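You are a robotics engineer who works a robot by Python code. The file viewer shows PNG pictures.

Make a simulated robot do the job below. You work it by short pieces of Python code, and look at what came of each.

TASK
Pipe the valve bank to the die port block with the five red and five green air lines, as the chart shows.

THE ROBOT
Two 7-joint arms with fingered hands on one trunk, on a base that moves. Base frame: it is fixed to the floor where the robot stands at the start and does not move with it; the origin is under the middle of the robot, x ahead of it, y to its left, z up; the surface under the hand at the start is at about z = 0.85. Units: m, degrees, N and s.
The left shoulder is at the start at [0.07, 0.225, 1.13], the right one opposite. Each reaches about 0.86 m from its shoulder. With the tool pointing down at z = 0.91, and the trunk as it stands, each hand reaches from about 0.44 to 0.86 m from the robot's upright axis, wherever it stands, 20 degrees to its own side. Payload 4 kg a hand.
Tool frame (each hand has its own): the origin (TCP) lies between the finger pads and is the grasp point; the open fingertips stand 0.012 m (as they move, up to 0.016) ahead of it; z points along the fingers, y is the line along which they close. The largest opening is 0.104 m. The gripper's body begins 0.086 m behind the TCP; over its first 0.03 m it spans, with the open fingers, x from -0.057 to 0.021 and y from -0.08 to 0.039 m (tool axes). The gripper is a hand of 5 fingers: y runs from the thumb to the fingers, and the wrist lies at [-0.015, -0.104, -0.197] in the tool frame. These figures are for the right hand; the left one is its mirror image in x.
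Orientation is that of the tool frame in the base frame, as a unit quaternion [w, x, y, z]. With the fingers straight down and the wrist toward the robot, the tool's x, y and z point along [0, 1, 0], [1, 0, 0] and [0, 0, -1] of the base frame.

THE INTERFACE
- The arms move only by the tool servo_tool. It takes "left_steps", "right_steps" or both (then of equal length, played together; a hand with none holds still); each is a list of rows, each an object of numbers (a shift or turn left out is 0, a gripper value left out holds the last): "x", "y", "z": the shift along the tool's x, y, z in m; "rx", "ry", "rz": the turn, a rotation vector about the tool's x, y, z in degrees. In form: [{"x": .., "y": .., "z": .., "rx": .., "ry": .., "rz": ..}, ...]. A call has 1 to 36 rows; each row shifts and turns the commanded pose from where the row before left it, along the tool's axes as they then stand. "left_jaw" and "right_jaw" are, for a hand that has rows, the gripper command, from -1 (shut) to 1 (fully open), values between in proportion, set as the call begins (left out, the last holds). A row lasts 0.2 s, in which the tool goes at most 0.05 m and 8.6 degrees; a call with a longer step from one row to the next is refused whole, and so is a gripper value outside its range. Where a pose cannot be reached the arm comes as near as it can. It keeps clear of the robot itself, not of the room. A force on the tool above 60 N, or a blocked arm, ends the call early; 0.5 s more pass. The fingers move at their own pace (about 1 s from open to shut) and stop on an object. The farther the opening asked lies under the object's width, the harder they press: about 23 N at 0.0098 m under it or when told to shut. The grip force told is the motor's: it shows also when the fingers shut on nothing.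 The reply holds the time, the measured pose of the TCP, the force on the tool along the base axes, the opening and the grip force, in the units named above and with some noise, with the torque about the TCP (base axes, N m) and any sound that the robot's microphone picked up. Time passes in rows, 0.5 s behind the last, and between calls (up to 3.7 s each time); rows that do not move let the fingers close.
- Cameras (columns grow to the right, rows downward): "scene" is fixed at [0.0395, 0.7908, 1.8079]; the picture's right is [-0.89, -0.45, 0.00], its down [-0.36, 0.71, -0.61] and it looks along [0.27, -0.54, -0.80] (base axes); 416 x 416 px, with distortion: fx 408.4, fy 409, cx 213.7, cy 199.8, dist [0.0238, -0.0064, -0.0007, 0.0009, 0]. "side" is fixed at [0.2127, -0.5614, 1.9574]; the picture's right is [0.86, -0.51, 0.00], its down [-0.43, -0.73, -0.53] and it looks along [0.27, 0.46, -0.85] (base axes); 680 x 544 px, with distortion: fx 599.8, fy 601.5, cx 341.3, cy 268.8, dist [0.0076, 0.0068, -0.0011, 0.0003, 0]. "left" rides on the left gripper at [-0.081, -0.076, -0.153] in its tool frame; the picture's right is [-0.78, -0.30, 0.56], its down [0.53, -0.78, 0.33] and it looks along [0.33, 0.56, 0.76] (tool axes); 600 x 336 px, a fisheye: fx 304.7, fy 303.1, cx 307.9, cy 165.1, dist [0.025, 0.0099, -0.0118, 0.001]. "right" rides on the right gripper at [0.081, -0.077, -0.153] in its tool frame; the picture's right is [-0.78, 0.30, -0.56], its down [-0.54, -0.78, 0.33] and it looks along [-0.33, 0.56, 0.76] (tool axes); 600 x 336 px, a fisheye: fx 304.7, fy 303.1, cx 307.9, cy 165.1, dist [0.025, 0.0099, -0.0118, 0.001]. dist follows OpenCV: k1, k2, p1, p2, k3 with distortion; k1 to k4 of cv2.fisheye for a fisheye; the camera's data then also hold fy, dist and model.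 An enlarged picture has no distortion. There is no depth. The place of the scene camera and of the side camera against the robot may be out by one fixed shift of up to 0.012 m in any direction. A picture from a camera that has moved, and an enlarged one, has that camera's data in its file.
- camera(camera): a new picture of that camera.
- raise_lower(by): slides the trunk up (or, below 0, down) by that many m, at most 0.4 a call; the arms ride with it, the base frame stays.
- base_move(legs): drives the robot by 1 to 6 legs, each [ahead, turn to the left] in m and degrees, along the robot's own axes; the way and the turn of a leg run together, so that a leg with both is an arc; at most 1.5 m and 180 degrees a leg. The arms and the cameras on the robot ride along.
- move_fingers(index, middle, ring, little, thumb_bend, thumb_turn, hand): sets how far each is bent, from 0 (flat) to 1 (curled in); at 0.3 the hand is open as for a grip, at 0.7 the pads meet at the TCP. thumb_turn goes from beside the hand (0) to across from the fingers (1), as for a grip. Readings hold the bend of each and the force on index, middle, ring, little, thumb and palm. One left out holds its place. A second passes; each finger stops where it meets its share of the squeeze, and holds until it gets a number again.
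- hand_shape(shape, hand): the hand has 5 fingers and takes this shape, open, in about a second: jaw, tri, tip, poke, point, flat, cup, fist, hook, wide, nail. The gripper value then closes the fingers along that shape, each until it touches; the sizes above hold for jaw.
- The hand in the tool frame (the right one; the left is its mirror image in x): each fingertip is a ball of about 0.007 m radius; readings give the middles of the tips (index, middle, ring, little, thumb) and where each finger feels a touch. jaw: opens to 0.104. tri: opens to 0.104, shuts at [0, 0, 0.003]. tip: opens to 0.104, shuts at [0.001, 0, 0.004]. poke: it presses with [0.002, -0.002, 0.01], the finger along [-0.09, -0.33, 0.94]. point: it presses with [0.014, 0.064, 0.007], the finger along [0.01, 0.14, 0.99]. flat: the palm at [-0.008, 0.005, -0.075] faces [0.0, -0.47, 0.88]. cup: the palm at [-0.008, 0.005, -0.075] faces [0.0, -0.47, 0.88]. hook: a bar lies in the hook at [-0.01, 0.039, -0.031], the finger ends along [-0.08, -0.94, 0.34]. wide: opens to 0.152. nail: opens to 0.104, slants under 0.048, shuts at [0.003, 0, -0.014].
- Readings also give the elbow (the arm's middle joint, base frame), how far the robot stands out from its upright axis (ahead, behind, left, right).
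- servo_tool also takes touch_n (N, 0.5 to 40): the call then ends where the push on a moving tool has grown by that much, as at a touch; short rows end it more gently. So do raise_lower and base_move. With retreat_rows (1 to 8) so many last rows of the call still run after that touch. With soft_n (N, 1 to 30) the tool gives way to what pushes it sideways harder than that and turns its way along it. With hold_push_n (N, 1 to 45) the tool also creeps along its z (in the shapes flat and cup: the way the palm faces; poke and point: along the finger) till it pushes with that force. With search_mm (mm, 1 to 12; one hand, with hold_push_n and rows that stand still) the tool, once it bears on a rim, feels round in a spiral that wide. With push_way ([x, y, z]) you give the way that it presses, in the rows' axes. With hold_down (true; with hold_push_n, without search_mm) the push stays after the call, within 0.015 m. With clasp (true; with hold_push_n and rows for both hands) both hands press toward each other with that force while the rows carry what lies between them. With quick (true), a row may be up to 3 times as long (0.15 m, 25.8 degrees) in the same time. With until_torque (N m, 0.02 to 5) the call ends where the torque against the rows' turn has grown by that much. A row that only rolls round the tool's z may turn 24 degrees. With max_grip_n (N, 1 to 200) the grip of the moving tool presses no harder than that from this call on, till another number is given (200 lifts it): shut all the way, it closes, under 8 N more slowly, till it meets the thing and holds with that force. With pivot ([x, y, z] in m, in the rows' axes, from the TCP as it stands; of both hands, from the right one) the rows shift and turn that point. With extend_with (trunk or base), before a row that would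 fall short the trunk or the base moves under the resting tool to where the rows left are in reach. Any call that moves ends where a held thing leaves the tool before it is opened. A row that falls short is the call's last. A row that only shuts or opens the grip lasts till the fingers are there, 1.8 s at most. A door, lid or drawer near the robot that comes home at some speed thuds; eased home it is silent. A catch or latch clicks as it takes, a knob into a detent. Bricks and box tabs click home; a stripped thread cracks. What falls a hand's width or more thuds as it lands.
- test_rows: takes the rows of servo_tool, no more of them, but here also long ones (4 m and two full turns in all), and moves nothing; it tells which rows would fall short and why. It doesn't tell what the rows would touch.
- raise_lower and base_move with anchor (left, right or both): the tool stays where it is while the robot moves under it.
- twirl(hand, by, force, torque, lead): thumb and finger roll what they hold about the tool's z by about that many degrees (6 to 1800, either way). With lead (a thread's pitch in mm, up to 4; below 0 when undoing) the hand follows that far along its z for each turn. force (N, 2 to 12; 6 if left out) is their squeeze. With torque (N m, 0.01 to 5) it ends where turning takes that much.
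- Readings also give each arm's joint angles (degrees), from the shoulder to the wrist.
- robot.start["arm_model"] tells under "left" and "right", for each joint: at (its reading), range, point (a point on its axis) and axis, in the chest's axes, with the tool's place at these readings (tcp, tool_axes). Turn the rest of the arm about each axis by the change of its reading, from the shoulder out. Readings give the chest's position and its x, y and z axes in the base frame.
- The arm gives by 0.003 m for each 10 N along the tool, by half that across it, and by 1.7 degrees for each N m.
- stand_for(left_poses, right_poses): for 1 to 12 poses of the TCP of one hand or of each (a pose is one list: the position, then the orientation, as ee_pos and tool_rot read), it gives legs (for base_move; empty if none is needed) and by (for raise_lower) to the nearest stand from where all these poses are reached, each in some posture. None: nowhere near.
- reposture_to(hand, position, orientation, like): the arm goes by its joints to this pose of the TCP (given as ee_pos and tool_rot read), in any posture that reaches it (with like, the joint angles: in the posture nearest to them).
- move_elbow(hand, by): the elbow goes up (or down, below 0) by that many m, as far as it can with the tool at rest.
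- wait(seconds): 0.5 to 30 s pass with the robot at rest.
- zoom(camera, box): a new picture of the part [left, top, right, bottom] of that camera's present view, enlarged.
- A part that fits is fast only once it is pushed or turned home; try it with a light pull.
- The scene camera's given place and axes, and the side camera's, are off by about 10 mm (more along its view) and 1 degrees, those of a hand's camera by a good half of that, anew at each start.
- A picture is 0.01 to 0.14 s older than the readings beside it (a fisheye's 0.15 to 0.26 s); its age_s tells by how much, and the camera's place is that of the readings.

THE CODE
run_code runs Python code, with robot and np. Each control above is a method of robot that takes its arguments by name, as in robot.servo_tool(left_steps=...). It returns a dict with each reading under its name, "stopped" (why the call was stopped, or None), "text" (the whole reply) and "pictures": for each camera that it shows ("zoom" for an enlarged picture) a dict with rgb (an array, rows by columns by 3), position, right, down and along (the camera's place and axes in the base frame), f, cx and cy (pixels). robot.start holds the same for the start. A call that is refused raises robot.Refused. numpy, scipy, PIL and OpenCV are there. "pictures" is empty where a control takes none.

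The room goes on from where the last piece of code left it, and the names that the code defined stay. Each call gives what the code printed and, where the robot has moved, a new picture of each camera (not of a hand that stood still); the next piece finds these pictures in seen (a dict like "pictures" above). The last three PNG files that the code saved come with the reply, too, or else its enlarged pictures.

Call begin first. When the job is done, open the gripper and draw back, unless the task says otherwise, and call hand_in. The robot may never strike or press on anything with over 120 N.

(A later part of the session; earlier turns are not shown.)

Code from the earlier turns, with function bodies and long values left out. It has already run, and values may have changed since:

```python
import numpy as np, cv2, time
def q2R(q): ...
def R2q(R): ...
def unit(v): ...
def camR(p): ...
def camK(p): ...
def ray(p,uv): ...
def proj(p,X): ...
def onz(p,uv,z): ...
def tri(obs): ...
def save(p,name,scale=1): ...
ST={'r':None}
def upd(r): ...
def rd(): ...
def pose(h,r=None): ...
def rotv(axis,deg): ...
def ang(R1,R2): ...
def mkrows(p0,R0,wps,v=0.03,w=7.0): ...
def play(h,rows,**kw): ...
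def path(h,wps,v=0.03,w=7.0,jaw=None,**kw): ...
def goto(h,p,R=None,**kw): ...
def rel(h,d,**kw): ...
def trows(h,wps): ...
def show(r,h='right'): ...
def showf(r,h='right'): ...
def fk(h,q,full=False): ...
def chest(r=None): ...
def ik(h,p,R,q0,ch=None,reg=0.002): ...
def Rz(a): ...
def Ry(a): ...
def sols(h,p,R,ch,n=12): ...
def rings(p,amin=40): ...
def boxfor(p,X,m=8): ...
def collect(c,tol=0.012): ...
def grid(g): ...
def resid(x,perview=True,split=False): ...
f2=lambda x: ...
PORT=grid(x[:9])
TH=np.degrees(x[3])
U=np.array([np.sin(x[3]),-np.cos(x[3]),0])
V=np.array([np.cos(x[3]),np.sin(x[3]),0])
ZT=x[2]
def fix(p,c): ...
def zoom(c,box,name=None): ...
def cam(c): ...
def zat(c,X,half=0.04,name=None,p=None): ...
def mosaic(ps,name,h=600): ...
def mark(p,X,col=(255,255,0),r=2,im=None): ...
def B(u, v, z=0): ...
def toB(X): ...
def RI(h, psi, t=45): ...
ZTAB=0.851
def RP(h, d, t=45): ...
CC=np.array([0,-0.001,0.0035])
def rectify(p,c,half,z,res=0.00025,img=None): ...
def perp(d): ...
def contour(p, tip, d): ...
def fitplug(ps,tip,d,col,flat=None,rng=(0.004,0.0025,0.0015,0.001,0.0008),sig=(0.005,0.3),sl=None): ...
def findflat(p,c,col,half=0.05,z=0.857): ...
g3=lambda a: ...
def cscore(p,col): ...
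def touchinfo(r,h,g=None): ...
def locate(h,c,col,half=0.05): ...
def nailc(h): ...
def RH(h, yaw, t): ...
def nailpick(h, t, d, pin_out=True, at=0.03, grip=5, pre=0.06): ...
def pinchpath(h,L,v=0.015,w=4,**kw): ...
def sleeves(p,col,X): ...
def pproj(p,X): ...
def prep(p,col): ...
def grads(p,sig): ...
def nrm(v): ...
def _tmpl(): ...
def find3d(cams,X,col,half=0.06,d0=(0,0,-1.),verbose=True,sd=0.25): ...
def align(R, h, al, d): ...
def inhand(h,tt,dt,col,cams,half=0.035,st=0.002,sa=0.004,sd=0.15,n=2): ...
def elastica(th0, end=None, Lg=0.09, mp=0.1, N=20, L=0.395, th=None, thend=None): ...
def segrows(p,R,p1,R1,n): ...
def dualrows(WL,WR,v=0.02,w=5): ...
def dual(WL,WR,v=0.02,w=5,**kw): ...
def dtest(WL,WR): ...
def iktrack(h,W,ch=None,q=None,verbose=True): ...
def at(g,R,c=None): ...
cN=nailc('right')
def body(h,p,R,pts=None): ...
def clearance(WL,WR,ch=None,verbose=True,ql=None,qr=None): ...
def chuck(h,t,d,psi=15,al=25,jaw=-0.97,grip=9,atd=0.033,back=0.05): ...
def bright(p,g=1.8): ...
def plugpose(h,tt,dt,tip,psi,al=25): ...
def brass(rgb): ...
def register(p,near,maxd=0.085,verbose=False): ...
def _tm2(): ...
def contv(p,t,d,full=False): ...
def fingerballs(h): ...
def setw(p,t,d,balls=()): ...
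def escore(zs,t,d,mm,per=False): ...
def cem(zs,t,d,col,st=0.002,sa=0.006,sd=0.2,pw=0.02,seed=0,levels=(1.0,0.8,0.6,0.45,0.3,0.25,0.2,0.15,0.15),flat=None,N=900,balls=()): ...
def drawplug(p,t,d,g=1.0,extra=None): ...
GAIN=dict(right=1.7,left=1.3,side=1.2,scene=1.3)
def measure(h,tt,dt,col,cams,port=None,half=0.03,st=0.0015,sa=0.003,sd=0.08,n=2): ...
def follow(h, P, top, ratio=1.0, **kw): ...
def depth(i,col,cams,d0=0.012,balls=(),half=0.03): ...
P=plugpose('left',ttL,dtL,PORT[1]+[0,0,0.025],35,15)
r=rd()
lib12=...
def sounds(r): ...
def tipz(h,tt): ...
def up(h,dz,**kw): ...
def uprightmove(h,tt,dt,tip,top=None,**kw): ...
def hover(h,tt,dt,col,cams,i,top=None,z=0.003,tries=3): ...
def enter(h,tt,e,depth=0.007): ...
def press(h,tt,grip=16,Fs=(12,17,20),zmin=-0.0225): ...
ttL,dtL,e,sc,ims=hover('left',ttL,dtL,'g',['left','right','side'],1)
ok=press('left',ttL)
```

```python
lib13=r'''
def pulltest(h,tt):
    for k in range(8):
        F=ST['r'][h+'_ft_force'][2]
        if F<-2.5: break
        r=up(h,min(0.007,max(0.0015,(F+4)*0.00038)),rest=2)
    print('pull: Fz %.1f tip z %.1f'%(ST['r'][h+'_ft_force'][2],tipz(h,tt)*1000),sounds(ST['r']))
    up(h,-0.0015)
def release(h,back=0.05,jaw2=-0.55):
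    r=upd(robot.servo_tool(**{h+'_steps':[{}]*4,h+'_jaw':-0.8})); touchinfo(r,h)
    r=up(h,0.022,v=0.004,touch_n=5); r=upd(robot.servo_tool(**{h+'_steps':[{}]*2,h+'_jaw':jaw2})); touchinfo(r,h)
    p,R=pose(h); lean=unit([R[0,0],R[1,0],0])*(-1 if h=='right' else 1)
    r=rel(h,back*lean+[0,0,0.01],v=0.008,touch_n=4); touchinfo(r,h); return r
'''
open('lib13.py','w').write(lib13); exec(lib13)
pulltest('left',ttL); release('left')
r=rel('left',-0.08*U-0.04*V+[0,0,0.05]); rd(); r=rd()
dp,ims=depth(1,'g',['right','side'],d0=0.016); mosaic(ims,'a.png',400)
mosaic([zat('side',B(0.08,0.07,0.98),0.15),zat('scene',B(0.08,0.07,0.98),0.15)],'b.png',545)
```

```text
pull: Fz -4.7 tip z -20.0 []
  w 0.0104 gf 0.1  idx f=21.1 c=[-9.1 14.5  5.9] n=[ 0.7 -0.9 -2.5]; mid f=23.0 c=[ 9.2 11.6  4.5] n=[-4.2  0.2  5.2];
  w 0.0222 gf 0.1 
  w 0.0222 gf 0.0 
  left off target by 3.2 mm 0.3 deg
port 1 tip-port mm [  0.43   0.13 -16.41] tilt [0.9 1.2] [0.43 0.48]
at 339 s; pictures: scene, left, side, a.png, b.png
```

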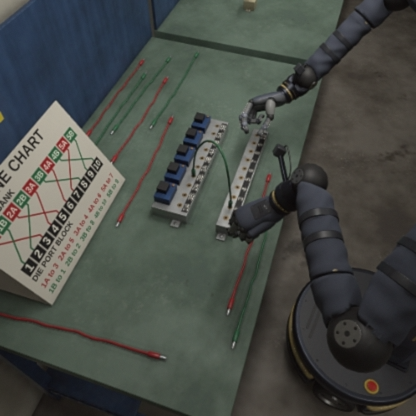

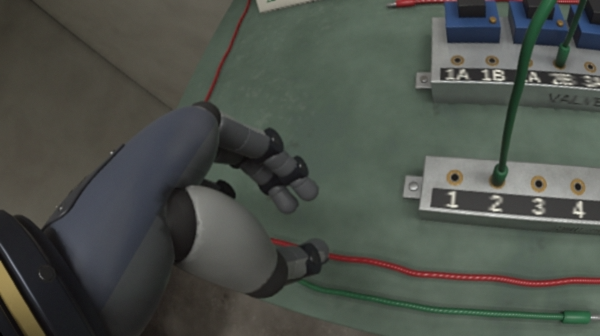

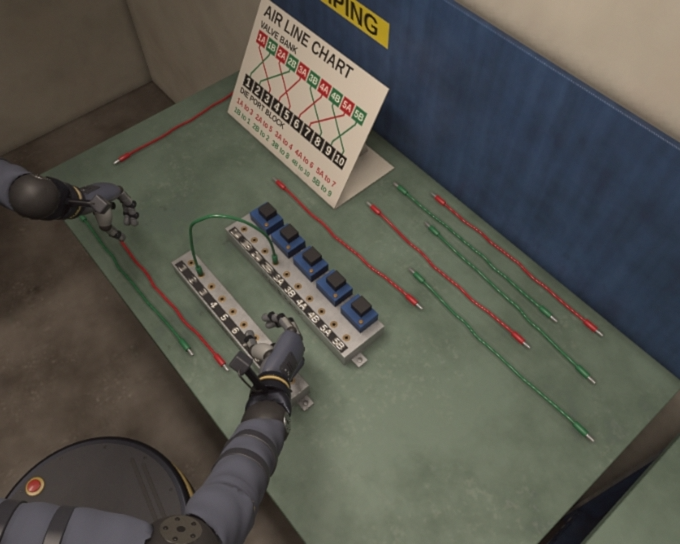

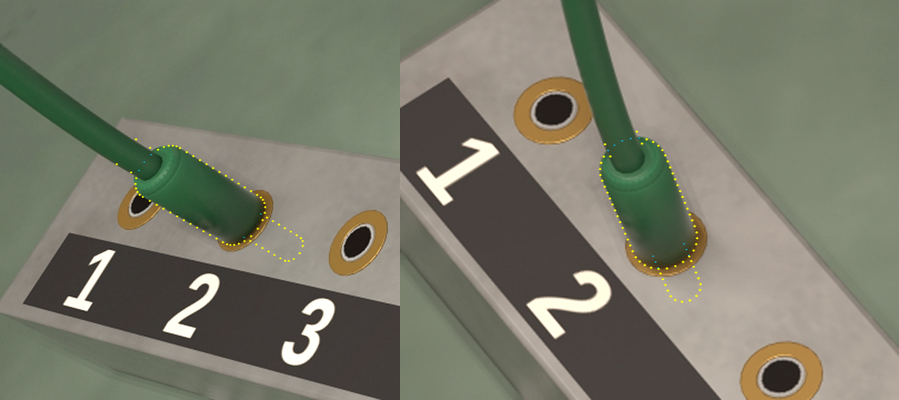

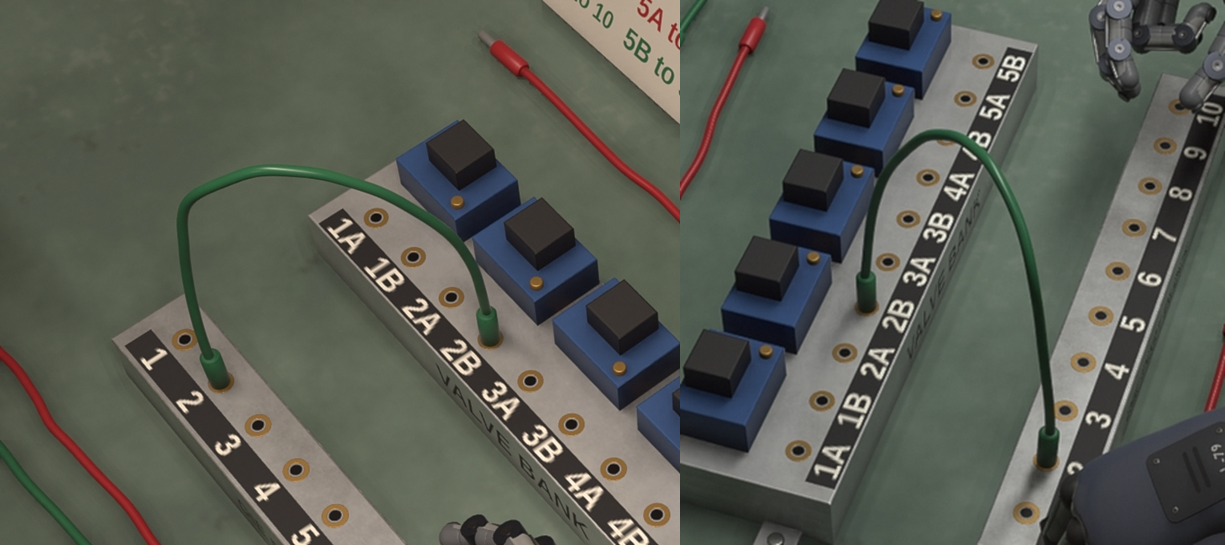

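```python
r=rel('right',[0,-0.05,0.12]); r=goto('right',[0.30,-0.30,1.15],RI('right',0,20)); r=goto('left',[0.22,0.36,1.22],RI('left',-10,20)); rd()
S=cam('side'); zs=zat('side',B(0.6,0.48,0.857),0.16); g=[B(u,v,ZTAB) for u in (0.5,0.6,0.7) for v in (0.55,0.575,0.6)]
save(mark(zs,g),'a.png')
PL={}
for nm,u,v,col in [('R3b',0.35,0.31,'r'),('R4b',0.55,0.41,'r'),('R5b',0.625,0.5435,'r'),('G3b',0.747,0.355,'g'),('G4b',0.68,0.448,'g'),('G5b',0.548,0.498,'g'),('R5a',0.21,0.54,'r'),('R1a',-0.21,-0.076,'r'),('G1a',-0.273,-0.109,'g'),('R2a',-0.39,0.05,'r')]:
    z=zat('side',B(u,v,0.857),0.05,p=S); f=findflat(z,B(u,v,0.857),col,0.04)
    if f is None: print(nm,None); continue
    t,d,sc=cem([z],f[0],f[1],col,st=0.001,sa=0.002,sd=0.1,flat=0.8568); PL[nm]=(t,d,col); print(nm,t,toB(t),np.degrees(np.arctan2(d[1],d[0])).round(1),sc)
```

```text
right off target by 84.4 mm 17.1 deg
R3b [ 0.6628 -0.1298  0.8568] [0.3811 0.3073 0.8568] -78.0 [0.72]
R4b [ 0.7949 -0.3107  0.8568] [0.5815 0.4075 0.8568] -80.5 [0.73]
R5b [ 0.9369 -0.3642  0.8568] [0.6579 0.5386 0.8568] -80.7 [0.75]
G3b [ 0.7726 -0.5119  0.8568] [0.7762 0.352  0.8568] -80.3 [0.64]
G4b [ 0.8524 -0.4311  0.8568] [0.7098 0.4441 0.8568] -84.1 [0.65]
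G5b [ 0.8804 -0.2937  0.8568] [0.5789 0.4946 0.8568] -79.9 [0.65]
R5a [0.8573 0.1133 0.8568] [0.1737 0.5396 0.8568] 99.2 [0.68]
R1a [0.1751 0.426  0.8568] [-0.2482 -0.081   0.8568] 100.4 [0.66]
G1a [0.1298 0.4914 0.8568] [-0.3202 -0.1148  0.8568] 100.0 [0.56]
R2a [0.2511 0.5798 0.8568] [-0.3871  0.0196  0.8568] -166.3 [0.69]
at 345 s; pictures: scene, right, left, side, a.png
```

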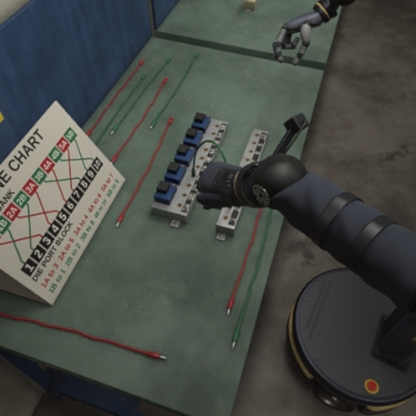

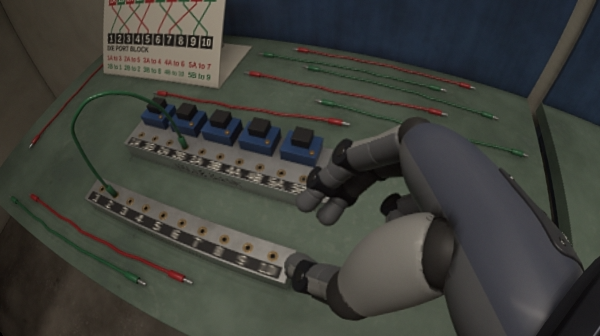

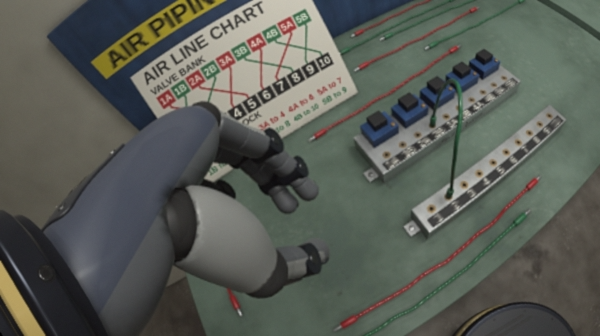

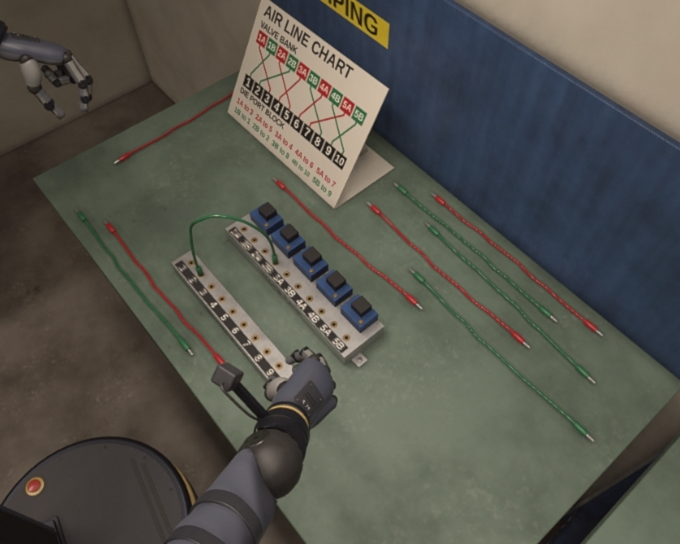

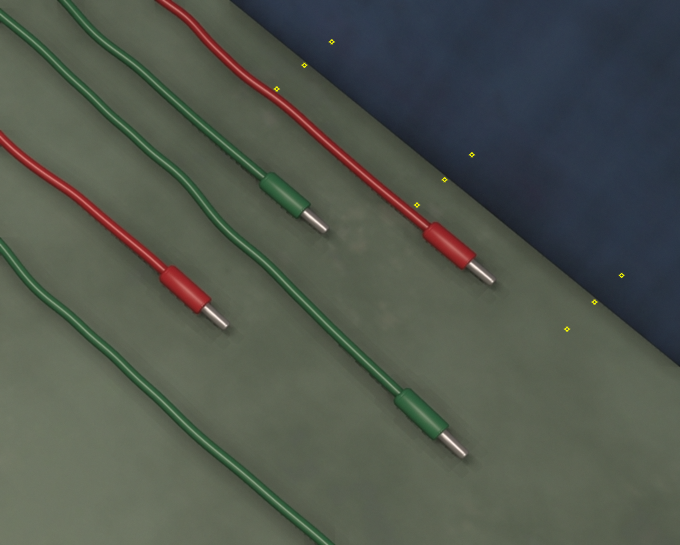

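```python
r=rd(); show(r); show(r,'left'); print(r['chest position'])
print(trows('right',[(np.array([0.30,-0.30,1.15]),RI('right',0,20))])['text'])
q,e=ik('right',[0.30,-0.30,1.15],RI('right',0,20),np.array([50,30,-50,100,50,-70,30.])); print(q,e)
```

```text
None pos [0.3187, -0.2209, 1.1277] q [-0.243, 0.609, 0.726, 0.208] F [0.6, 0.5, 0.5] w 0.0242 gf 0.0 J [121.6, 59.3, -147.5, 104.9, -28.1, 13.2, 170.7] elb [0.0075, -0.5033, 1.4347]
None pos [0.2191, 0.3596, 1.2202] q [0.123, 0.699, 0.694, -0.122] F [0.8, 0.8, -0.1] w 0.0224 gf 0.0 J [30.2, 106.4, -31.8, 122.4, 103.0, -40.5, 29.0] elb [-0.1759, 0.5451, 1.4418]
[-0.2199, -0.0004, 1.359]
right hand would fall short: row 1 (row 1: joint 3, 7 at its end (1 is at the shoulder); short by 0.081 m and 17.0 degrees; another posture of the arm reaches the last pose; with extend_with the robot looks for a place from which the rows are in reach)
right fingertips at the last pose, as now bent (base frame): [[0.316, -0.288, 1.15], [0.319, -0.305, 1.144], [0.299, -0.344, 1.195], [0.3, -0.357, 1.197], [0.279, -0.303, 1.148]]
[ 36.7727  69.5733 -31.1887 109.7365  80.16   -60.9131  26.3483] 0.001224521364765644
at 345 s; pictures: scene, side
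```

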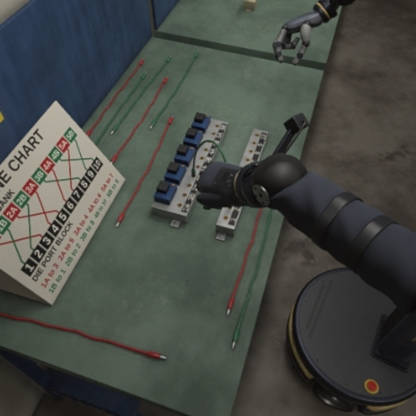

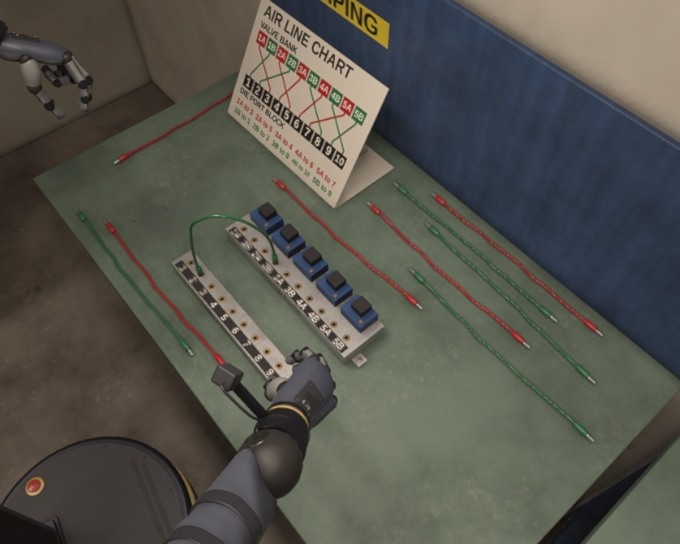

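```python
lib14=r'''
import re
def short(txt):
    m=re.findall(r'short by ([\d.]+) m and ([\d.]+) degrees',txt)
    if 'fall short' in txt and not m: return True
    return any(float(a)>0.004 or float(b)>2.5 for a,b in m)
def play(h,rows,check=True,**kw):
    r=None
    for i in range(0,len(rows),36):
        rr=rows[i:i+36]
        if check and sum(np.linalg.norm([x.get(k,0) for k in 'xyz'])+np.linalg.norm([x.get(k,0) for k in('rx','ry','rz')])/500 for x in rr)>0.03:
            txt=robot.test_rows(**{h+'_steps':rr})['text']
            if short(txt): raise Exception(txt.split('fingertips')[0][:600])
        r=upd(robot.servo_tool(**{h+'_steps':rr},**kw))
        if r['stopped']: print('STOP:',r['stopped'][:110]); break
    return r
def dual(WL,WR,v=0.02,w=5,**kw):
    rows=dualrows(WL,WR,v,w)
    for i in range(0,len(rows['left']),36):
        a=dict(left_steps=rows['left'][i:i+36],right_steps=rows['right'][i:i+36]); txt=robot.test_rows(**a)['text']
        if short(txt): raise Exception(txt.split('fingertips')[0][:600])
        r=upd(robot.servo_tool(**a,**kw))
        if r['stopped']: print('STOP:',r['stopped'][:110]); break
    for h,W in(('left',WL),('right',WR)):
        p,R=pose(h); e=np.linalg.norm(p-W[-1][0])*1000; a=ang(R,W[-1][1])
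        if e>4 or a>2: print('  %s off target by %.1f mm %.1f deg'%(h,e,a))
    return r
def basep(): x,y,a=ST['r']['robot x, y, heading']; return np.array([x,y,0.]),a
def RF(x,y,z,s=1): b,a=basep(); return b+Rz(a)@np.array([x,s*y,z])
def HD(a,s=1): return basep()[1]+s*a
def other(h): return 'left' if h=='right' else 'right'
def sg(h): return 1 if h=='right' else -1
QN=np.array([55,40,-50,100,50,-75,35.])
def repost(h,p,R,q0=QN):
    q,e=ik(h,p,R,q0); assert e<0.1,e
    r=upd(robot.reposture_to(hand=h,position=[float(x) for x in p],orientation=R2q(R),like=[float(x) for x in q])); print('repost',h,r['stopped'],r[h+'_joint angles']); return r
def trunk(z):
    d=z-ST['r']['chest position'][2]
    lo,hi=ST['r']['trunk travel left (down, up)']; d=float(np.clip(d,max(lo,-0.4),min(hi-0.002,0.4)))
    if abs(d)>0.005:
        r=upd(robot.raise_lower(by=d))
        if r['stopped']: print('STOP:',r['stopped'])
def wrap(a): return (a+180)%360-180
def drive(x,y,hd):
    b,a=basep(); d=np.array([x,y])-b[:2]; L=float(np.linalg.norm(d)); legs=[]
    if L>0.012:
        th=np.degrees(np.arctan2(d[1],d[0]))
        if abs(wrap(th-a))+abs(wrap(hd-th))>abs(wrap(th+180-a))+abs(wrap(hd-th-180)): th+=180; L=-L
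        if abs(wrap(th-a))>0.5: legs.append([0.,float(wrap(th-a))]); a=th
        legs.append([L,0.])
    if abs(wrap(hd-a))>0.7: legs.append([0.,float(wrap(hd-a))])
    print('legs',np.round(legs,3).tolist())
    if legs:
        r=upd(robot.base_move(legs=legs)); print(r['stopped'],r['robot x, y, heading'],sounds(r))
def chat(x,y,hd,z): return (np.array([x,y,z]),Rz(hd))
'''
open('lib14.py','w').write(lib14); exec(lib14)
r=rel('right',[0,0,0.05])
repost('right',np.array([0.33,-0.28,1.22]),RI('right',0,10))
repost('left',np.array([0.30,0.30,1.30]),RI('left',-10,20))
cN=np.array([0.0024,-0.0003,-0.015])
def pickpose(h,t,d,dz=0,pin_out=True):
    R=RP(h,d if pin_out else -d,0); g=t-0.03*d; g[2]=ZTAB+0.0085+dz; return g-R@(cN*[sg(h),1,1]),R
for nm in ['R3b','G3b','R4b','G4b','G5b','R5b']:
    t,d,col=PL[nm]
    for ch in [(-0.08,0,0,1.2),(-0.05,-0.2,0,1.2),(0.0,-0.2,10,1.17),(0.03,-0.2,25,1.17),(0.06,-0.22,30,1.15),(0.05,-0.25,40,1.15)]:
        q,e=ik('right',*pickpose('right',t,d),QN,chat(*ch)); print(nm,ch,np.round(q).astype(int),round(e,1))
```

```text
Traceback (most recent call last):
  File "code58", line 59, in <module>
    r=rel('right',[0,0,0.05])
Exception: right hand would fall short: row 1, 2 (row 1: joint 3, 7 at its end (1 is at the shoulder); short by 0.01 m and 1.0 degrees; another posture of the arm reaches the last pose; with extend_with the robot looks for a place from which the rows are in reach)
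right
at 345 s; pictures: scene, side
```

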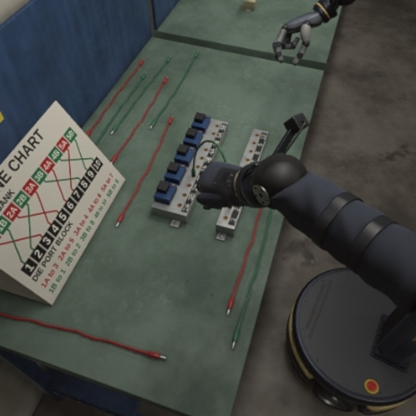

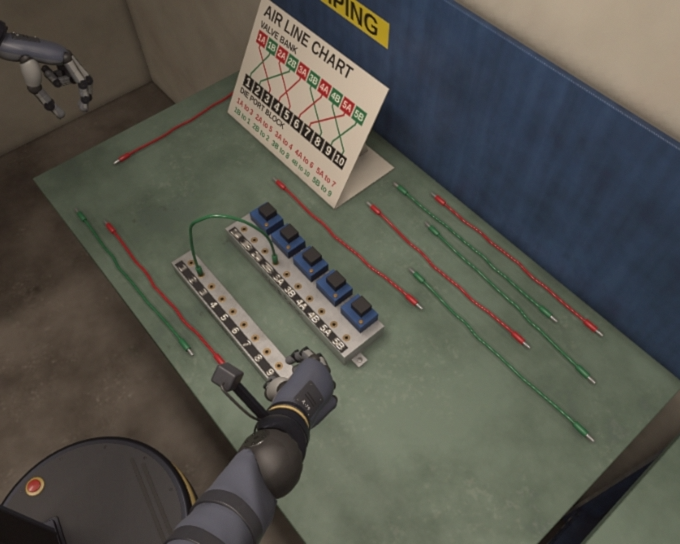

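```python
trunk(1.42)
repost('right',np.array([0.33,-0.28,1.25]),RI('right',0,10))
repost('left',np.array([0.30,0.30,1.36]),RI('left',-10,30))
cN=np.array([0.0024,-0.0003,-0.015])
def pickpose(h,t,d,dz=0,pin_out=True):
    R=RP(h,d if pin_out else -d,0); g=t-0.03*d; g[2]=ZTAB+0.0085+dz; return g-R@(cN*[sg(h),1,1]),R
for nm in ['R3b','G3b','R4b','G4b','G5b','R5b']:
    t,d,col=PL[nm]
    for ch in [(-0.08,0,0,1.2),(-0.05,-0.2,0,1.2),(0.0,-0.2,10,1.17),(0.03,-0.2,25,1.17),(0.06,-0.22,30,1.15),(0.05,-0.25,40,1.15)]:
        q,e=ik('right',*pickpose('right',t,d),QN,chat(*ch))
        if e<2: print(nm,ch,np.round(q).astype(int),round(e,1))
```

```text
repost right None [52.5, 60.9, -38.2, 109.2, 68.7, -75.1, 31.3]
repost left None [55.6, 72.2, -29.9, 108.9, 90.8, -72.4, 41.2]
R3b (-0.08, 0, 0, 1.2) [ 62  13 -59  50  41 -55  22] 0.0
R3b (-0.05, -0.2, 0, 1.2) [ 67 -14 -65  29  32 -53  36] 0.0
R3b (0.0, -0.2, 10, 1.17) [ 59  11 -63  72  26 -74  51] 0.0
R3b (0.03, -0.2, 25, 1.17) [ 49  33 -55  96  25 -83  61] 0.0
R3b (0.06, -0.22, 30, 1.15) [ 47  37 -53 106  25 -91  67] 0.0
R3b (0.05, -0.25, 40, 1.15) [ 43  47 -49 109  27 -91  71] 0.0
G3b (0.0, -0.2, 10, 1.17) [ 57  42 -47  56  56 -55   6] 0.0
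G3b (0.03, -0.2, 25, 1.17) [ 31  74 -38  80  64 -47  21] 0.0
G3b (0.06, -0.22, 30, 1.15) [ -3  56  19  93  48 -69  13] 0.0
G3b (0.05, -0.25, 40, 1.15) [ -9  44  42  97  40 -78   4] 0.0
R4b (0.0, -0.2, 10, 1.17) [ 65  20 -56  47  42 -56  24] 0.0
R4b (0.03, -0.2, 25, 1.17) [ 49  49 -48  78  41 -63  39] 0.0
R4b (0.06, -0.22, 30, 1.15) [ 44  59 -45  92  42 -67  48] 0.0
R4b (0.05, -0.25, 40, 1.15) [ 34  72 -40  96  45 -64  55] 0.0
G4b (0.0, -0.2, 10, 1.17) [ 76  14 -46   7  52 -42  -6] 0.9
G4b (0.03, -0.2, 25, 1.17) [ 52  53 -45  59  52 -55  21] 0.0
G4b (0.06, -0.22, 30, 1.15) [ 44  66 -43  76  54 -56  33] 0.0
G4b (0.05, -0.25, 40, 1.15) [ 23  79 -30  81  58 -51  40] 0.0
G5b (0.03, -0.2, 25, 1.17) [ 63  35 -50  45  46 -55  22] 0.0
G5b (0.06, -0.22, 30, 1.15) [ 56  47 -47  66  44 -62  33] 0.0
G5b (0.05, -0.25, 40, 1.15) [ 48  60 -44  71  47 -61  39] 0.0
R5b (0.03, -0.2, 25, 1.17) [ 74  26 -37   7  48 -42  -8] 1.1
R5b (0.06, -0.22, 30, 1.15) [ 62  45 -46  44  52 -55  14] 0.0
R5b (0.05, -0.25, 40, 1.15) [ 53  58 -42  51  54 -55  20] 0.0
at 352 s; pictures: scene, right, left, side
```

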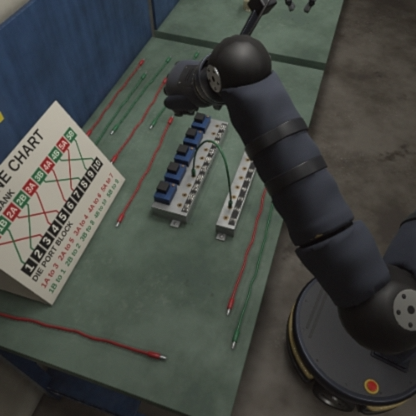

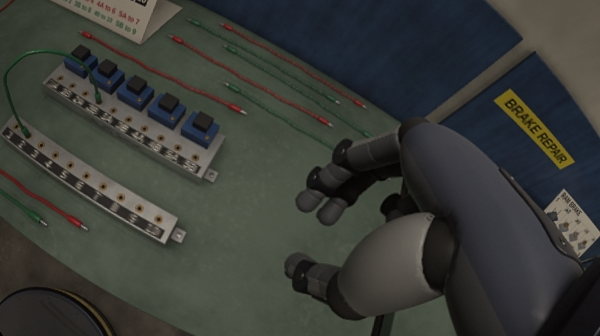

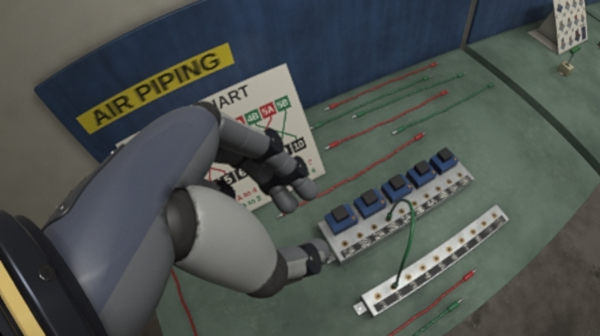

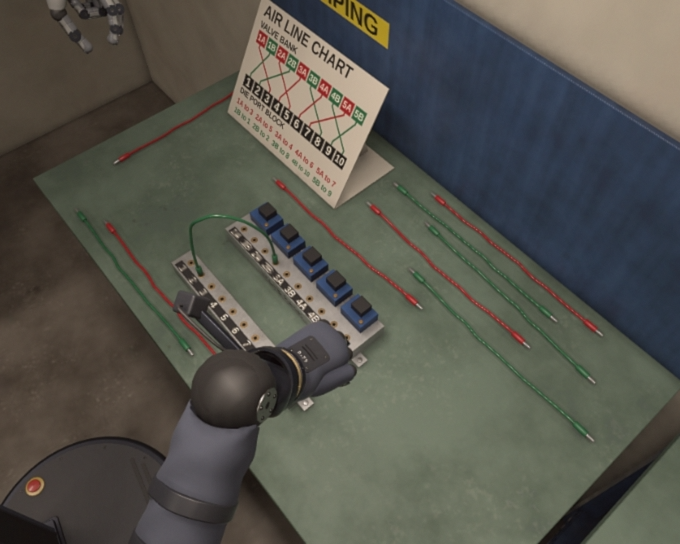

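```python
lib15=r'''
def locate(h,c,col,half=0.05,d0=None):
    za=zat(h,c,half); f=findflat(za,c,col,half)
    if f is None: save(za,'loc.png'); raise Exception('no plug')
    if d0 is not None and f[1]@d0<0: f=(f[0]-0.06*f[1],-f[1])
    za=zat(h,f[0]-0.022*f[1],0.035); t,d,sc=cem([za],f[0],f[1],col,st=0.001,sa=0.002,sd=0.1,flat=0.8568)
    print('flat plug',toB(t),'heading %.1f'%np.degrees(np.arctan2(d[1],d[0])),sc)
    return t,unit(d),sc,drawplug(za,t,d,GAIN[h])
def fetch(h,nm,hi=0.07):
    t,d,col=PL[nm]
    if ST['r'][h+'_shape']!='nail': upd(robot.hand_shape(shape='nail',hand=h))
    p,R=pickpose(h,t,d,hi); p0,_=pose(h)
    path(h,[(np.r_[p[:2],max(p0[2]-0.03,p[2])],R),(p,R)],jaw=-0.5); rd(); rd()
    t2,d2,sc,im=locate(h,t-0.03*d,col,0.04,d); print('vs side cam mm',np.round((t2-t)*1000,1)); save(im,'pick.png',0.6)
    t=(t+t2)/2 if np.linalg.norm(t2-t)<0.003 else t2; PL[nm]=(t,d2,col)
    return nailpick(h,t,d2,pre=0.04)
def lift(h,nm,endyaw,along=(0.008,0.025,0.06,0.10,0.13),side=None):
    t,d,col=PL[nm]; g=t-0.03*d; a=np.degrees(np.arctan2(d[1],d[0])); L=[]
    for al,hh,tl,f in zip(along,(0.05,0.10,0.2,0.3,0.42),(15,32,52,68,82),(0,0,0.1,0.45,1)):
        L.append((g-al*d+[0,0,hh]+(0 if side is None else np.array(side)*hh/0.42),RH(h,a+f*wrap(endyaw-a),tl)))
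    r=pinchpath(h,L); touchinfo(r,h); return r[h+'_grip_width']>0.004
'''
open('lib15.py','w').write(lib15); exec(lib15)
drive(-0.06,0.0,0); trunk(1.22)
ok=fetch('right','R3b'); print(ok)
if ok: ok=lift('right','R3b',-40,along=(0.005,0.015,0.04,0.06,0.08)); show(ST['r'])
```

```text
legs [[0.158, 0.0]]
None [-0.0634, -0.0025, -0.2] []
flat plug [0.3807 0.3075 0.8568] heading -77.9 [0.69]
vs side cam mm [0.1 0.4 0. ]
  w 0.0266 gf 0.1 
  w 0.0065 gf 4.8  idx f=3.9 c=[  4.    8.6 -13.7] n=[-0.9 -4.9  3.8]; thb f=3.9 c=[  3.1 -13.7 -16. ] n=[0.2 7.3 3.3];
True
  w 0.0054 gf 4.4  idx f=3.7 c=[  4.5   8.4 -14.1] n=[-2.  -6.   2.4]; thb f=3.9 c=[  3.9 -12.4 -14.9] n=[-1.1  3.9  2.3];
None pos [0.654, -0.0313, 1.2773] q [0.615, 0.261, 0.71, -0.224] F [0.7, 0.0, -0.6] w 0.0054 gf 4.4 J [97.1, 11.2, -81.8, 83.6, 14.9, -77.4, -6.8] elb [0.3313, -0.271, 1.2671]
at 379 s; pictures: scene, right, left, side, pick.png
```

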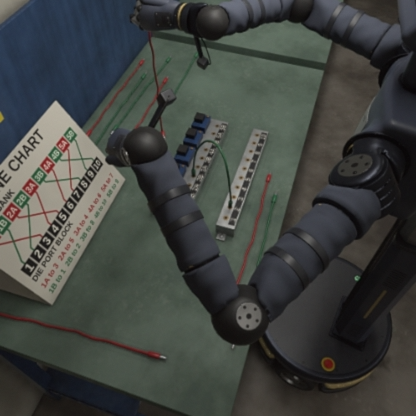

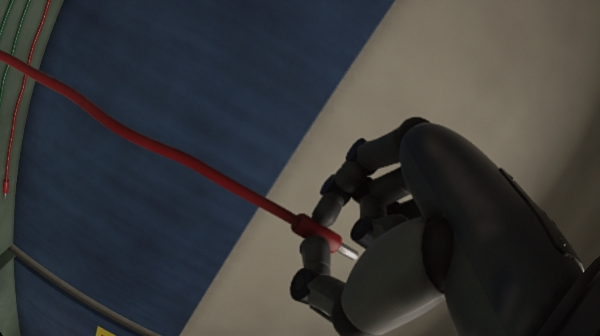

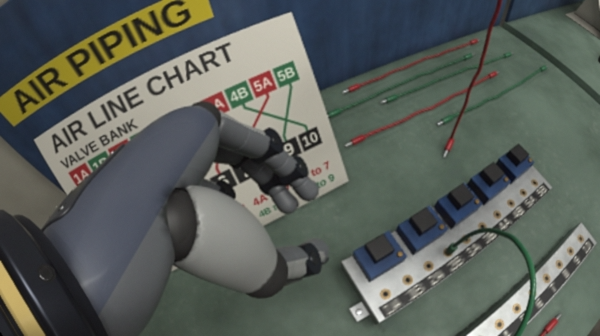

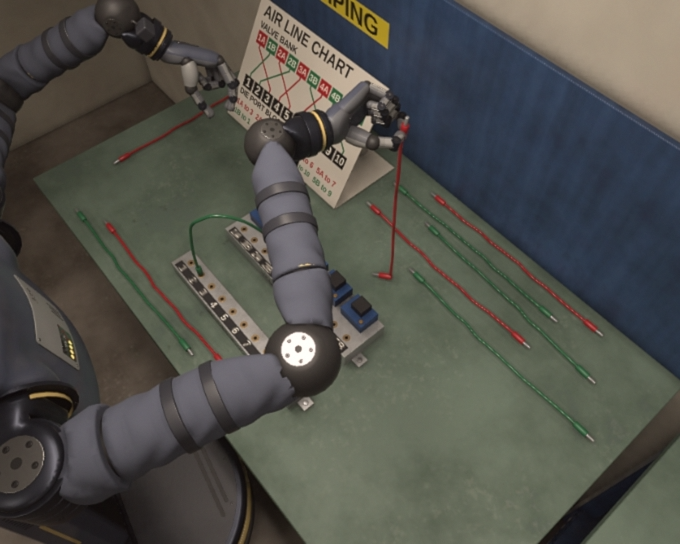

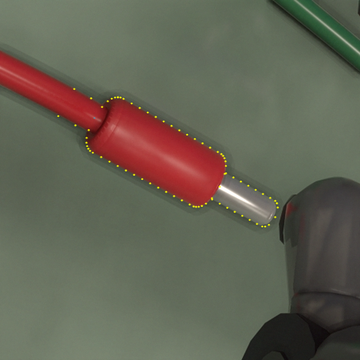

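```python
lib16=r'''
ZH=1.55
def find3d(cams,X,col,half=0.06,d0=(0,0,-1.),sd=0.25):
    import itertools
    zs=[]; X=np.array(X)
    for c in cams:
        p=cam(c); u,v=proj(p,X); H,W=p['rgb'].shape[:2]
        if not(2<u<W-2 and 2<v<H-2): continue
        try: z=zat(c,X,half,p=p); z['full']=p; zs.append(z)
        except robot.Refused as e: pass
    S=[sleeves(z,col,X) for z in zs]; best=None
    for i,j in itertools.combinations(range(len(zs)),2):
        for a in S[i]:
            for b in S[j]:
                Y,e=tri([(zs[i],a),(zs[j],b)]); vis=[any(np.linalg.norm(np.cross(ray(z,s_),Y-z['position']))<0.006 for s_ in s) for z,s in zip(zs,S)]
                sc=max(e)/2+np.linalg.norm(Y-X)/0.03-sum(vis)
                if max(e)<4 and np.linalg.norm(Y-X)<half*1.3 and (best is None or sc<best[0]): best=(sc,Y,vis)
    if best is None:
        mosaic(zs,'find.png',400); raise Exception('plug not found')
    Y=best[1]; d0=unit(d0); zs=[zat(z['cam'],Y+0.012*d0,0.035,p=z['full']) for z,v in zip(zs,best[2]) if v]
    res=[cem(zs,Y+0.034*d0,d0,col,st=0.002,sa=0.006,sd=sd,seed=k) for k in range(3)]
    t,d,sc=max(res,key=lambda r:r[2].sum())
    print('plug',toB(t),'dir',d,'score',sc,[z['cam'] for z in zs])
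    return t,d,sc,[drawplug(z,t,d,GAIN[z['cam']]) for z in zs]
def RIb(h,psi,t): return Rz(basep()[1]-TH)@RI(h,psi,t)
def hang(X):
    s=sg(X); r=pinchpath(X,[(RF(0.61,-0.05,ZH,s),RH(X,HD(-35,s),90))],v=0.012); touchinfo(X and r,X)
def viewlow(h,G,col,psi=10,dist=0.12):
    # h looks at a hanging plug whose sleeve is expected at G
    R=RIb(h,psi,45); fw=unit([R[0,2],R[1,2],0]); p=G-dist*fw+[0,0,-0.0]
    if ST['r'][h+'_shape']!='tri': upd(robot.hand_shape(shape='tri',hand=h))
    path(h,[(p,R)],jaw=-0.35); upd(robot.wait(seconds=2.5))
    return find3d([h,'side','scene'],G,col)
'''
open('lib16.py','w').write(lib16); exec(lib16)
p,R=pose('right'); r=pinchpath('right',[(p+R@nailc('right')+[0,0,0.07],RH('right',-38,90))],v=0.01)
trunk(1.44); touchinfo(ST['r'],'right')
drive(-0.20,0,0); hang('right')
t,d,sc,ims=viewlow('left',RF(0.61,-0.05,ZH-0.42),'r'); mosaic(ims,'a.png',450); touchinfo(ST['r'],'right')
```

```text
right off target by 3.0 mm 0.4 deg
  w 0.0058 gf 5.1  idx f=4.3 c=[  4.1   8.2 -13.1] n=[-0.4 -4.3  2.5]; thb f=4.2 c=[  3.3 -13.  -15.2] n=[-1.4  5.9  3.7];
legs [[0.0, -0.849], [-0.137, 0.0], [0.0, 1.049]]
None [-0.1995, 0.0009, -0.1] []
  w 0.0063 gf 4.9  idx f=4.5 c=[  5.8   8.4 -14.3] n=[-3.2 -4.7  3. ]; thb f=4.4 c=[  4.7 -13.3 -14.7] n=[-1.1  5.2  2.4];
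plug [0.2701 0.0813 1.0971] dir [ 0.0148  0.0078 -0.9999] score [0.26 0.66 0.63] ['left', 'side', 'scene']
  w 0.005 gf 4.8  idx f=5.4 c=[  4.3   8.  -13.6] n=[-2.7 -5.6  3.8]; thb f=5.2 c=[  2.9 -12.9 -15.2] n=[-1.6  5.4  5. ];
at 398 s; pictures: scene, right, left, side, a.png
```

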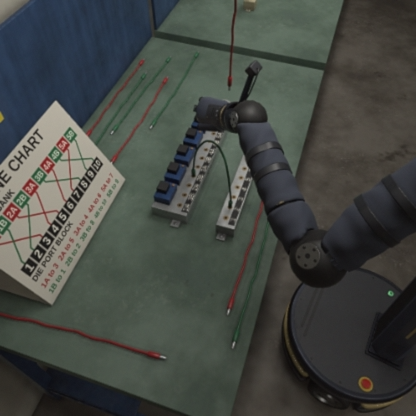

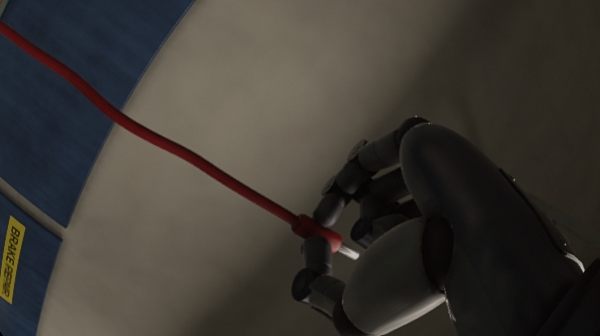

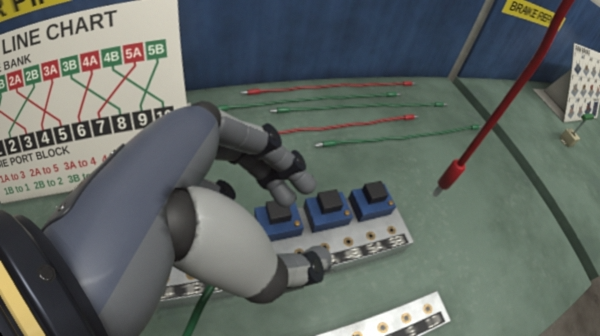

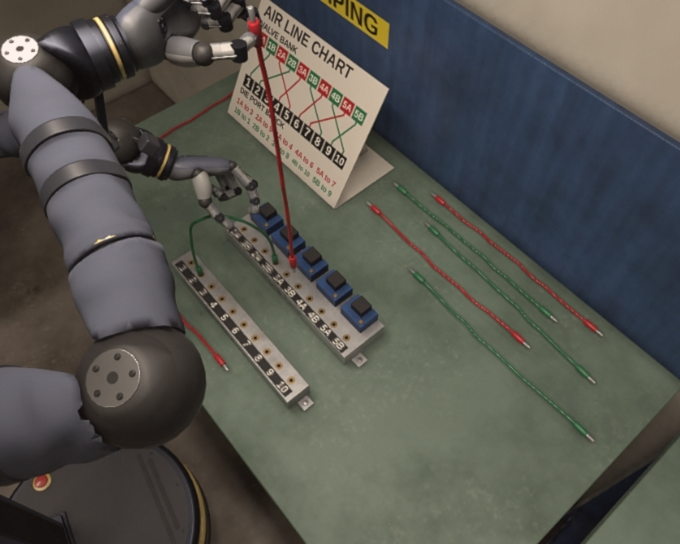

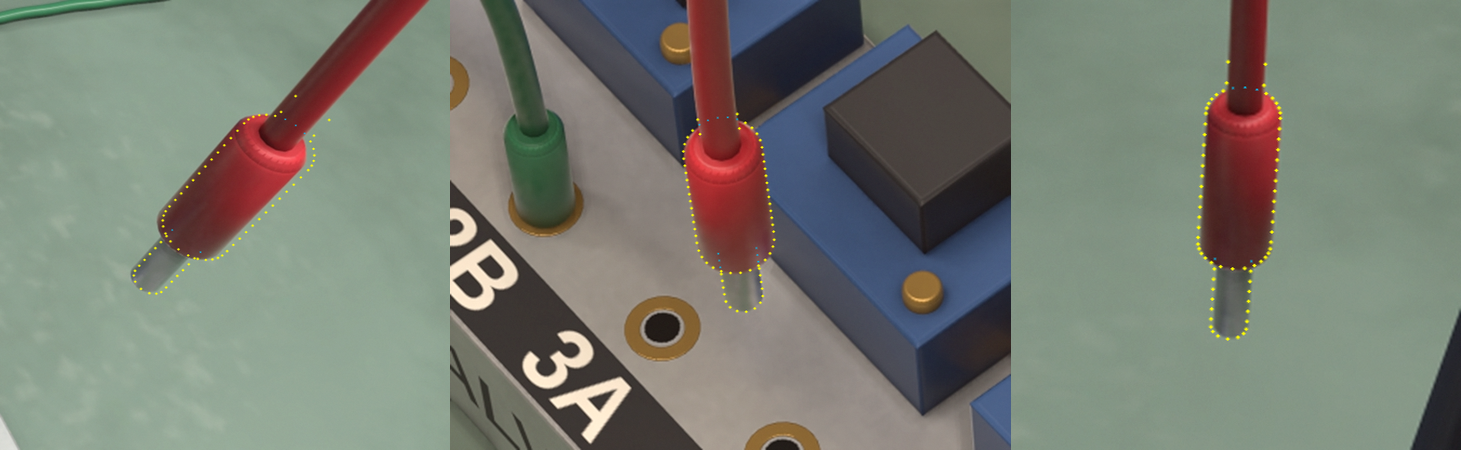

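```python
lib17=r'''
def chuck(h,t,d,psi=10,al=22,jaw=-0.97,grip=9,atd=0.034,back=0.045):
    R,dt=align(RIb(h,psi,al),h,al,d); g=t-atd*d; pt=g-R@CC
    fw=unit(R[:,2]-(R[:,2]@d)*d)
    r=path(h,[(pt-back*fw,R)],v=0.025,jaw=-0.35); r=path(h,[(pt,R)],v=0.012); r=rd()
    if np.linalg.norm(pt-pose(h)[0])>0.0012: r=goto(h,pt,R); r=rd()
    print('chuck err',np.round((pt-pose(h)[0])*1000,1))
    r=upd(robot.servo_tool(**{h+'_steps':[{}]*10,h+'_jaw':jaw},max_grip_n=grip)); r=rd(); touchinfo(r,h)
    ff=r[h+'_finger forces']; assert ff[4]>2.5 and ff[0]+ff[1]>2.5,'no grip'
    return CC+atd*dt,dt
def flipway(X):
    s=sg(X); Y=other(X); c=cN*[s,1,1]; dz=ZH-1.42
    WY=[at(RF(x,y,z+dz,s),RH(Y,HD(a,s),tl)) for x,y,z,a,tl in [(0.62,0.02,1.06,95,-12),(0.63,0.11,1.15,70,15),(0.645,0.15,1.27,48,55),(0.65,0.13,1.37,38,90),(0.66,0.09,1.42,35,105),(0.66,0.07,1.42,35,105)]]
    WX=[at(RF(x,y,z+dz,s),RH(X,HD(a,s),tl),c) for x,y,z,a,tl in [(0.64,-0.11,1.41,-28,86),(0.66,-0.15,1.35,-22,78),(0.67,-0.17,1.26,-25,62),(0.66,-0.13,1.16,-45,40),(0.64,-0.08,1.10,-60,15),(0.62,-0.04,1.07,-65,0)]]
    return (WY,WX) if X=='right' else (WX,WY)
def flip(X):
    s=sg(X); Y=other(X); WL,WR=flipway(X); lost=False
    for a,b in((0,3),(3,6)):
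        r=dual(WL[a:b],WR[a:b],v=0.018,w=4.5); touchinfo(r,Y); touchinfo(r,X)
        if r['stopped']: lost=True; break
    if lost:
        assert ST['r'][Y+'_finger forces'][4]>2,'top grip lost'
    r=upd(robot.servo_tool(**{X+'_steps':[{}]*5,X+'_jaw':-0.1}))
    p,R=pose(X); r=goto(X,p-0.04*R[:,2]+Rz(basep()[1])@np.array([0,-0.10*s,0]),R)
    if lost: path(Y,[(WL if Y=='left' else WR)[-1]],v=0.015,w=4)
    upd(robot.hand_shape(shape='tri',hand=X)); touchinfo(ST['r'],Y)
'''
open('lib17.py','w').write(lib17); exec(lib17)
ttY,dtY=chuck('left',t,d)
WL,WR=flipway('right'); clearance(WL,WR)
flip('right'); show(ST['r']); show(ST['r'],'left')
```

```text
chuck err [-0.3  0.2  0.2]
  w 0.0 gf 9.3  idx f=6.1 c=[-11.3   4.6   4.6] n=[ 2.2 -0.3 -0.7]; thb f=9.8 c=[ 3.7 -7.3  2.3] n=[-2.   4.4 -0.6];
gap 0.084 dist 0.376 L [ 58  17 -56  92  30 -84  64] 0.0 R [ 99  37 -77 110  22 -69 -14] 0.0
gap 0.123 dist 0.332 L [ 73  25 -59  94  41 -91  29] 0.0 R [ 93  46 -77 109  30 -54 -17] 0.0
gap 0.175 dist 0.326 L [ 86  31 -70 105  31 -89   2] 0.0 R [ 88  47 -79 105  39 -53 -15] 0.0
gap 0.123 dist 0.345 L [ 93  32 -80 112   8 -82 -10] 0.0 R [ 82  34 -79  97  39 -70   9] 0.0
gap 0.061 dist 0.375 L [ 96  27 -85 107  -3 -77 -13] 0.0 R [ 75  28 -74  90  47 -72  27] 0.0
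gap 0.035 dist 0.382 L [ 96  24 -85 105  -3 -78 -13] 0.0 R [ 69  26 -70  89  50 -68  36] 0.0
  w 0.0 gf 8.7  idx f=7.9 c=[-11.2   4.9   5.4] n=[ 1.8 -0.7 -2.5]; thb f=9.8 c=[ 3.7 -7.3  2.3] n=[-2.3  6.1 -0.4];
  w 0.005 gf 4.8  idx f=4.9 c=[  3.7   8.5 -14.1] n=[-3.5 -6.5  4.5]; thb f=5.5 c=[  2.9 -13.1 -15.2] n=[-2.1  5.   5.6];
  w 0.0 gf 8.6  idx f=7.6 c=[-11.2   4.9   5.4] n=[ 2.6 -1.1 -2.3]; thb f=9.7 c=[ 3.7 -7.3  2.3] n=[-2.2  4.5 -0.2];
  w 0.005 gf 4.9  idx f=5.1 c=[  3.7   8.5 -14.1] n=[-3.  -6.   5.8]; thb f=5.1 c=[  1.8 -13.5 -14.8] n=[-0.9  6.3  4.7];
  w 0.0 gf 9.2  idx f=7.8 c=[-11.2   4.9   5.4] n=[ 2.3 -0.7 -2.7]; thb f=9.7 c=[ 3.7 -7.3  2.3] n=[-1.9  5.6 -0.4];
None pos [0.4237, -0.1429, 1.2253] q [0.002, 0.537, 0.844, -0.001] F [-1.1, 0.0, 0.4] w 0.0949 gf 0.0 J [70.0, 39.6, -64.8, 94.6, 59.5, -69.3, 25.8] elb [0.1228, -0.4179, 1.3588]
None pos [0.458, 0.0654, 1.5478] q [-0.24, 0.58, 0.182, 0.757] F [-0.2, -0.3, -0.2] w 0.0 gf 9.2 J [97.1, 24.0, -85.7, 105.6, -3.0, -78.5, -12.2] elb [0.1778, 0.3394, 1.4789]
at 420 s; pictures: scene, right, left, side
```

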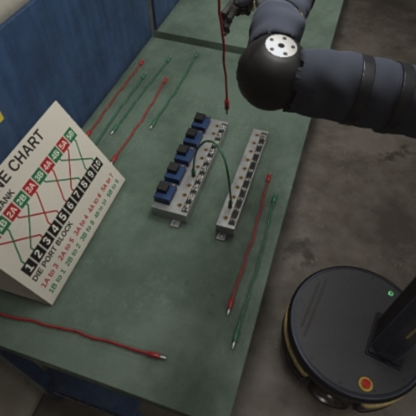

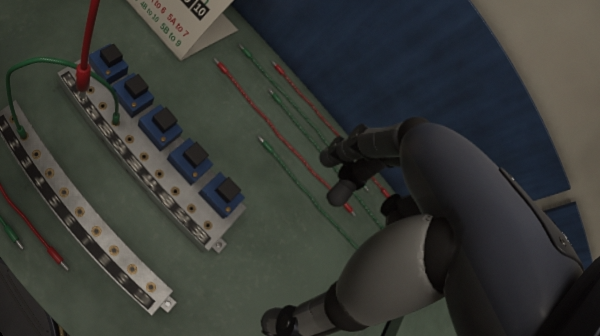

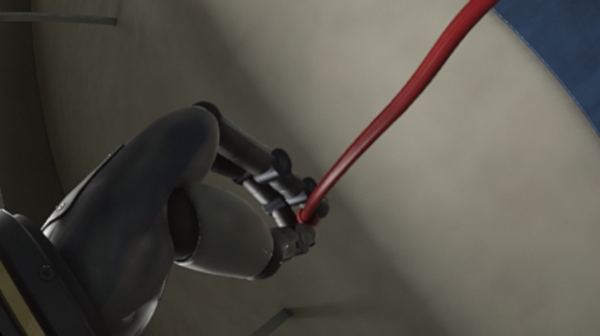

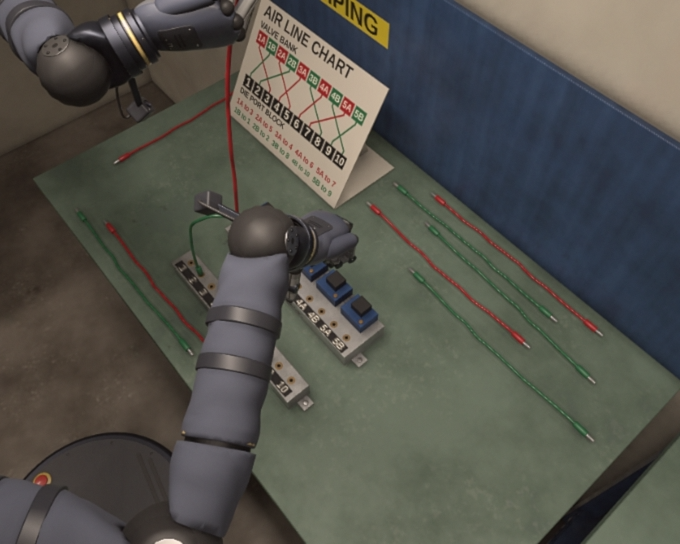

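```python
print(ST['r']['left_fingertips'][:2])
def hangpos(Y):
    p,R=pose(Y); fw=unit([R[0,2],R[1,2],0]); return p-0.06*fw+[0,0,-0.40]
t,d,sc,ims=viewlow('right',hangpos('left'),'r'); print('vs guess',t-0.03*d-hangpos('left'))
a=bright(zat('left',pose('left')[0],0.03),1.5)
mosaic(ims+[a],'a.png',420); touchinfo(ST['r'],'left')
```

```text
[[-0.0112, 0.0049, 0.0054], [0.0091, 0.0027, 0.0017]]
plug [0.1616 0.0546 1.1127] dir [-0.0376 -0.0012 -0.9993] score [0.1  0.71 0.69] ['right', 'side', 'scene']
vs guess [-0.0308  0.0134 -0.005 ]
  w 0.0 gf 9.3  idx f=7.8 c=[-11.2   4.9   5.4] n=[ 1.9 -0.5 -3. ]; thb f=9.7 c=[ 3.7 -7.3  2.3] n=[-1.7  5.6 -0.7];
at 424 s; pictures: scene, right, side, a.png
```

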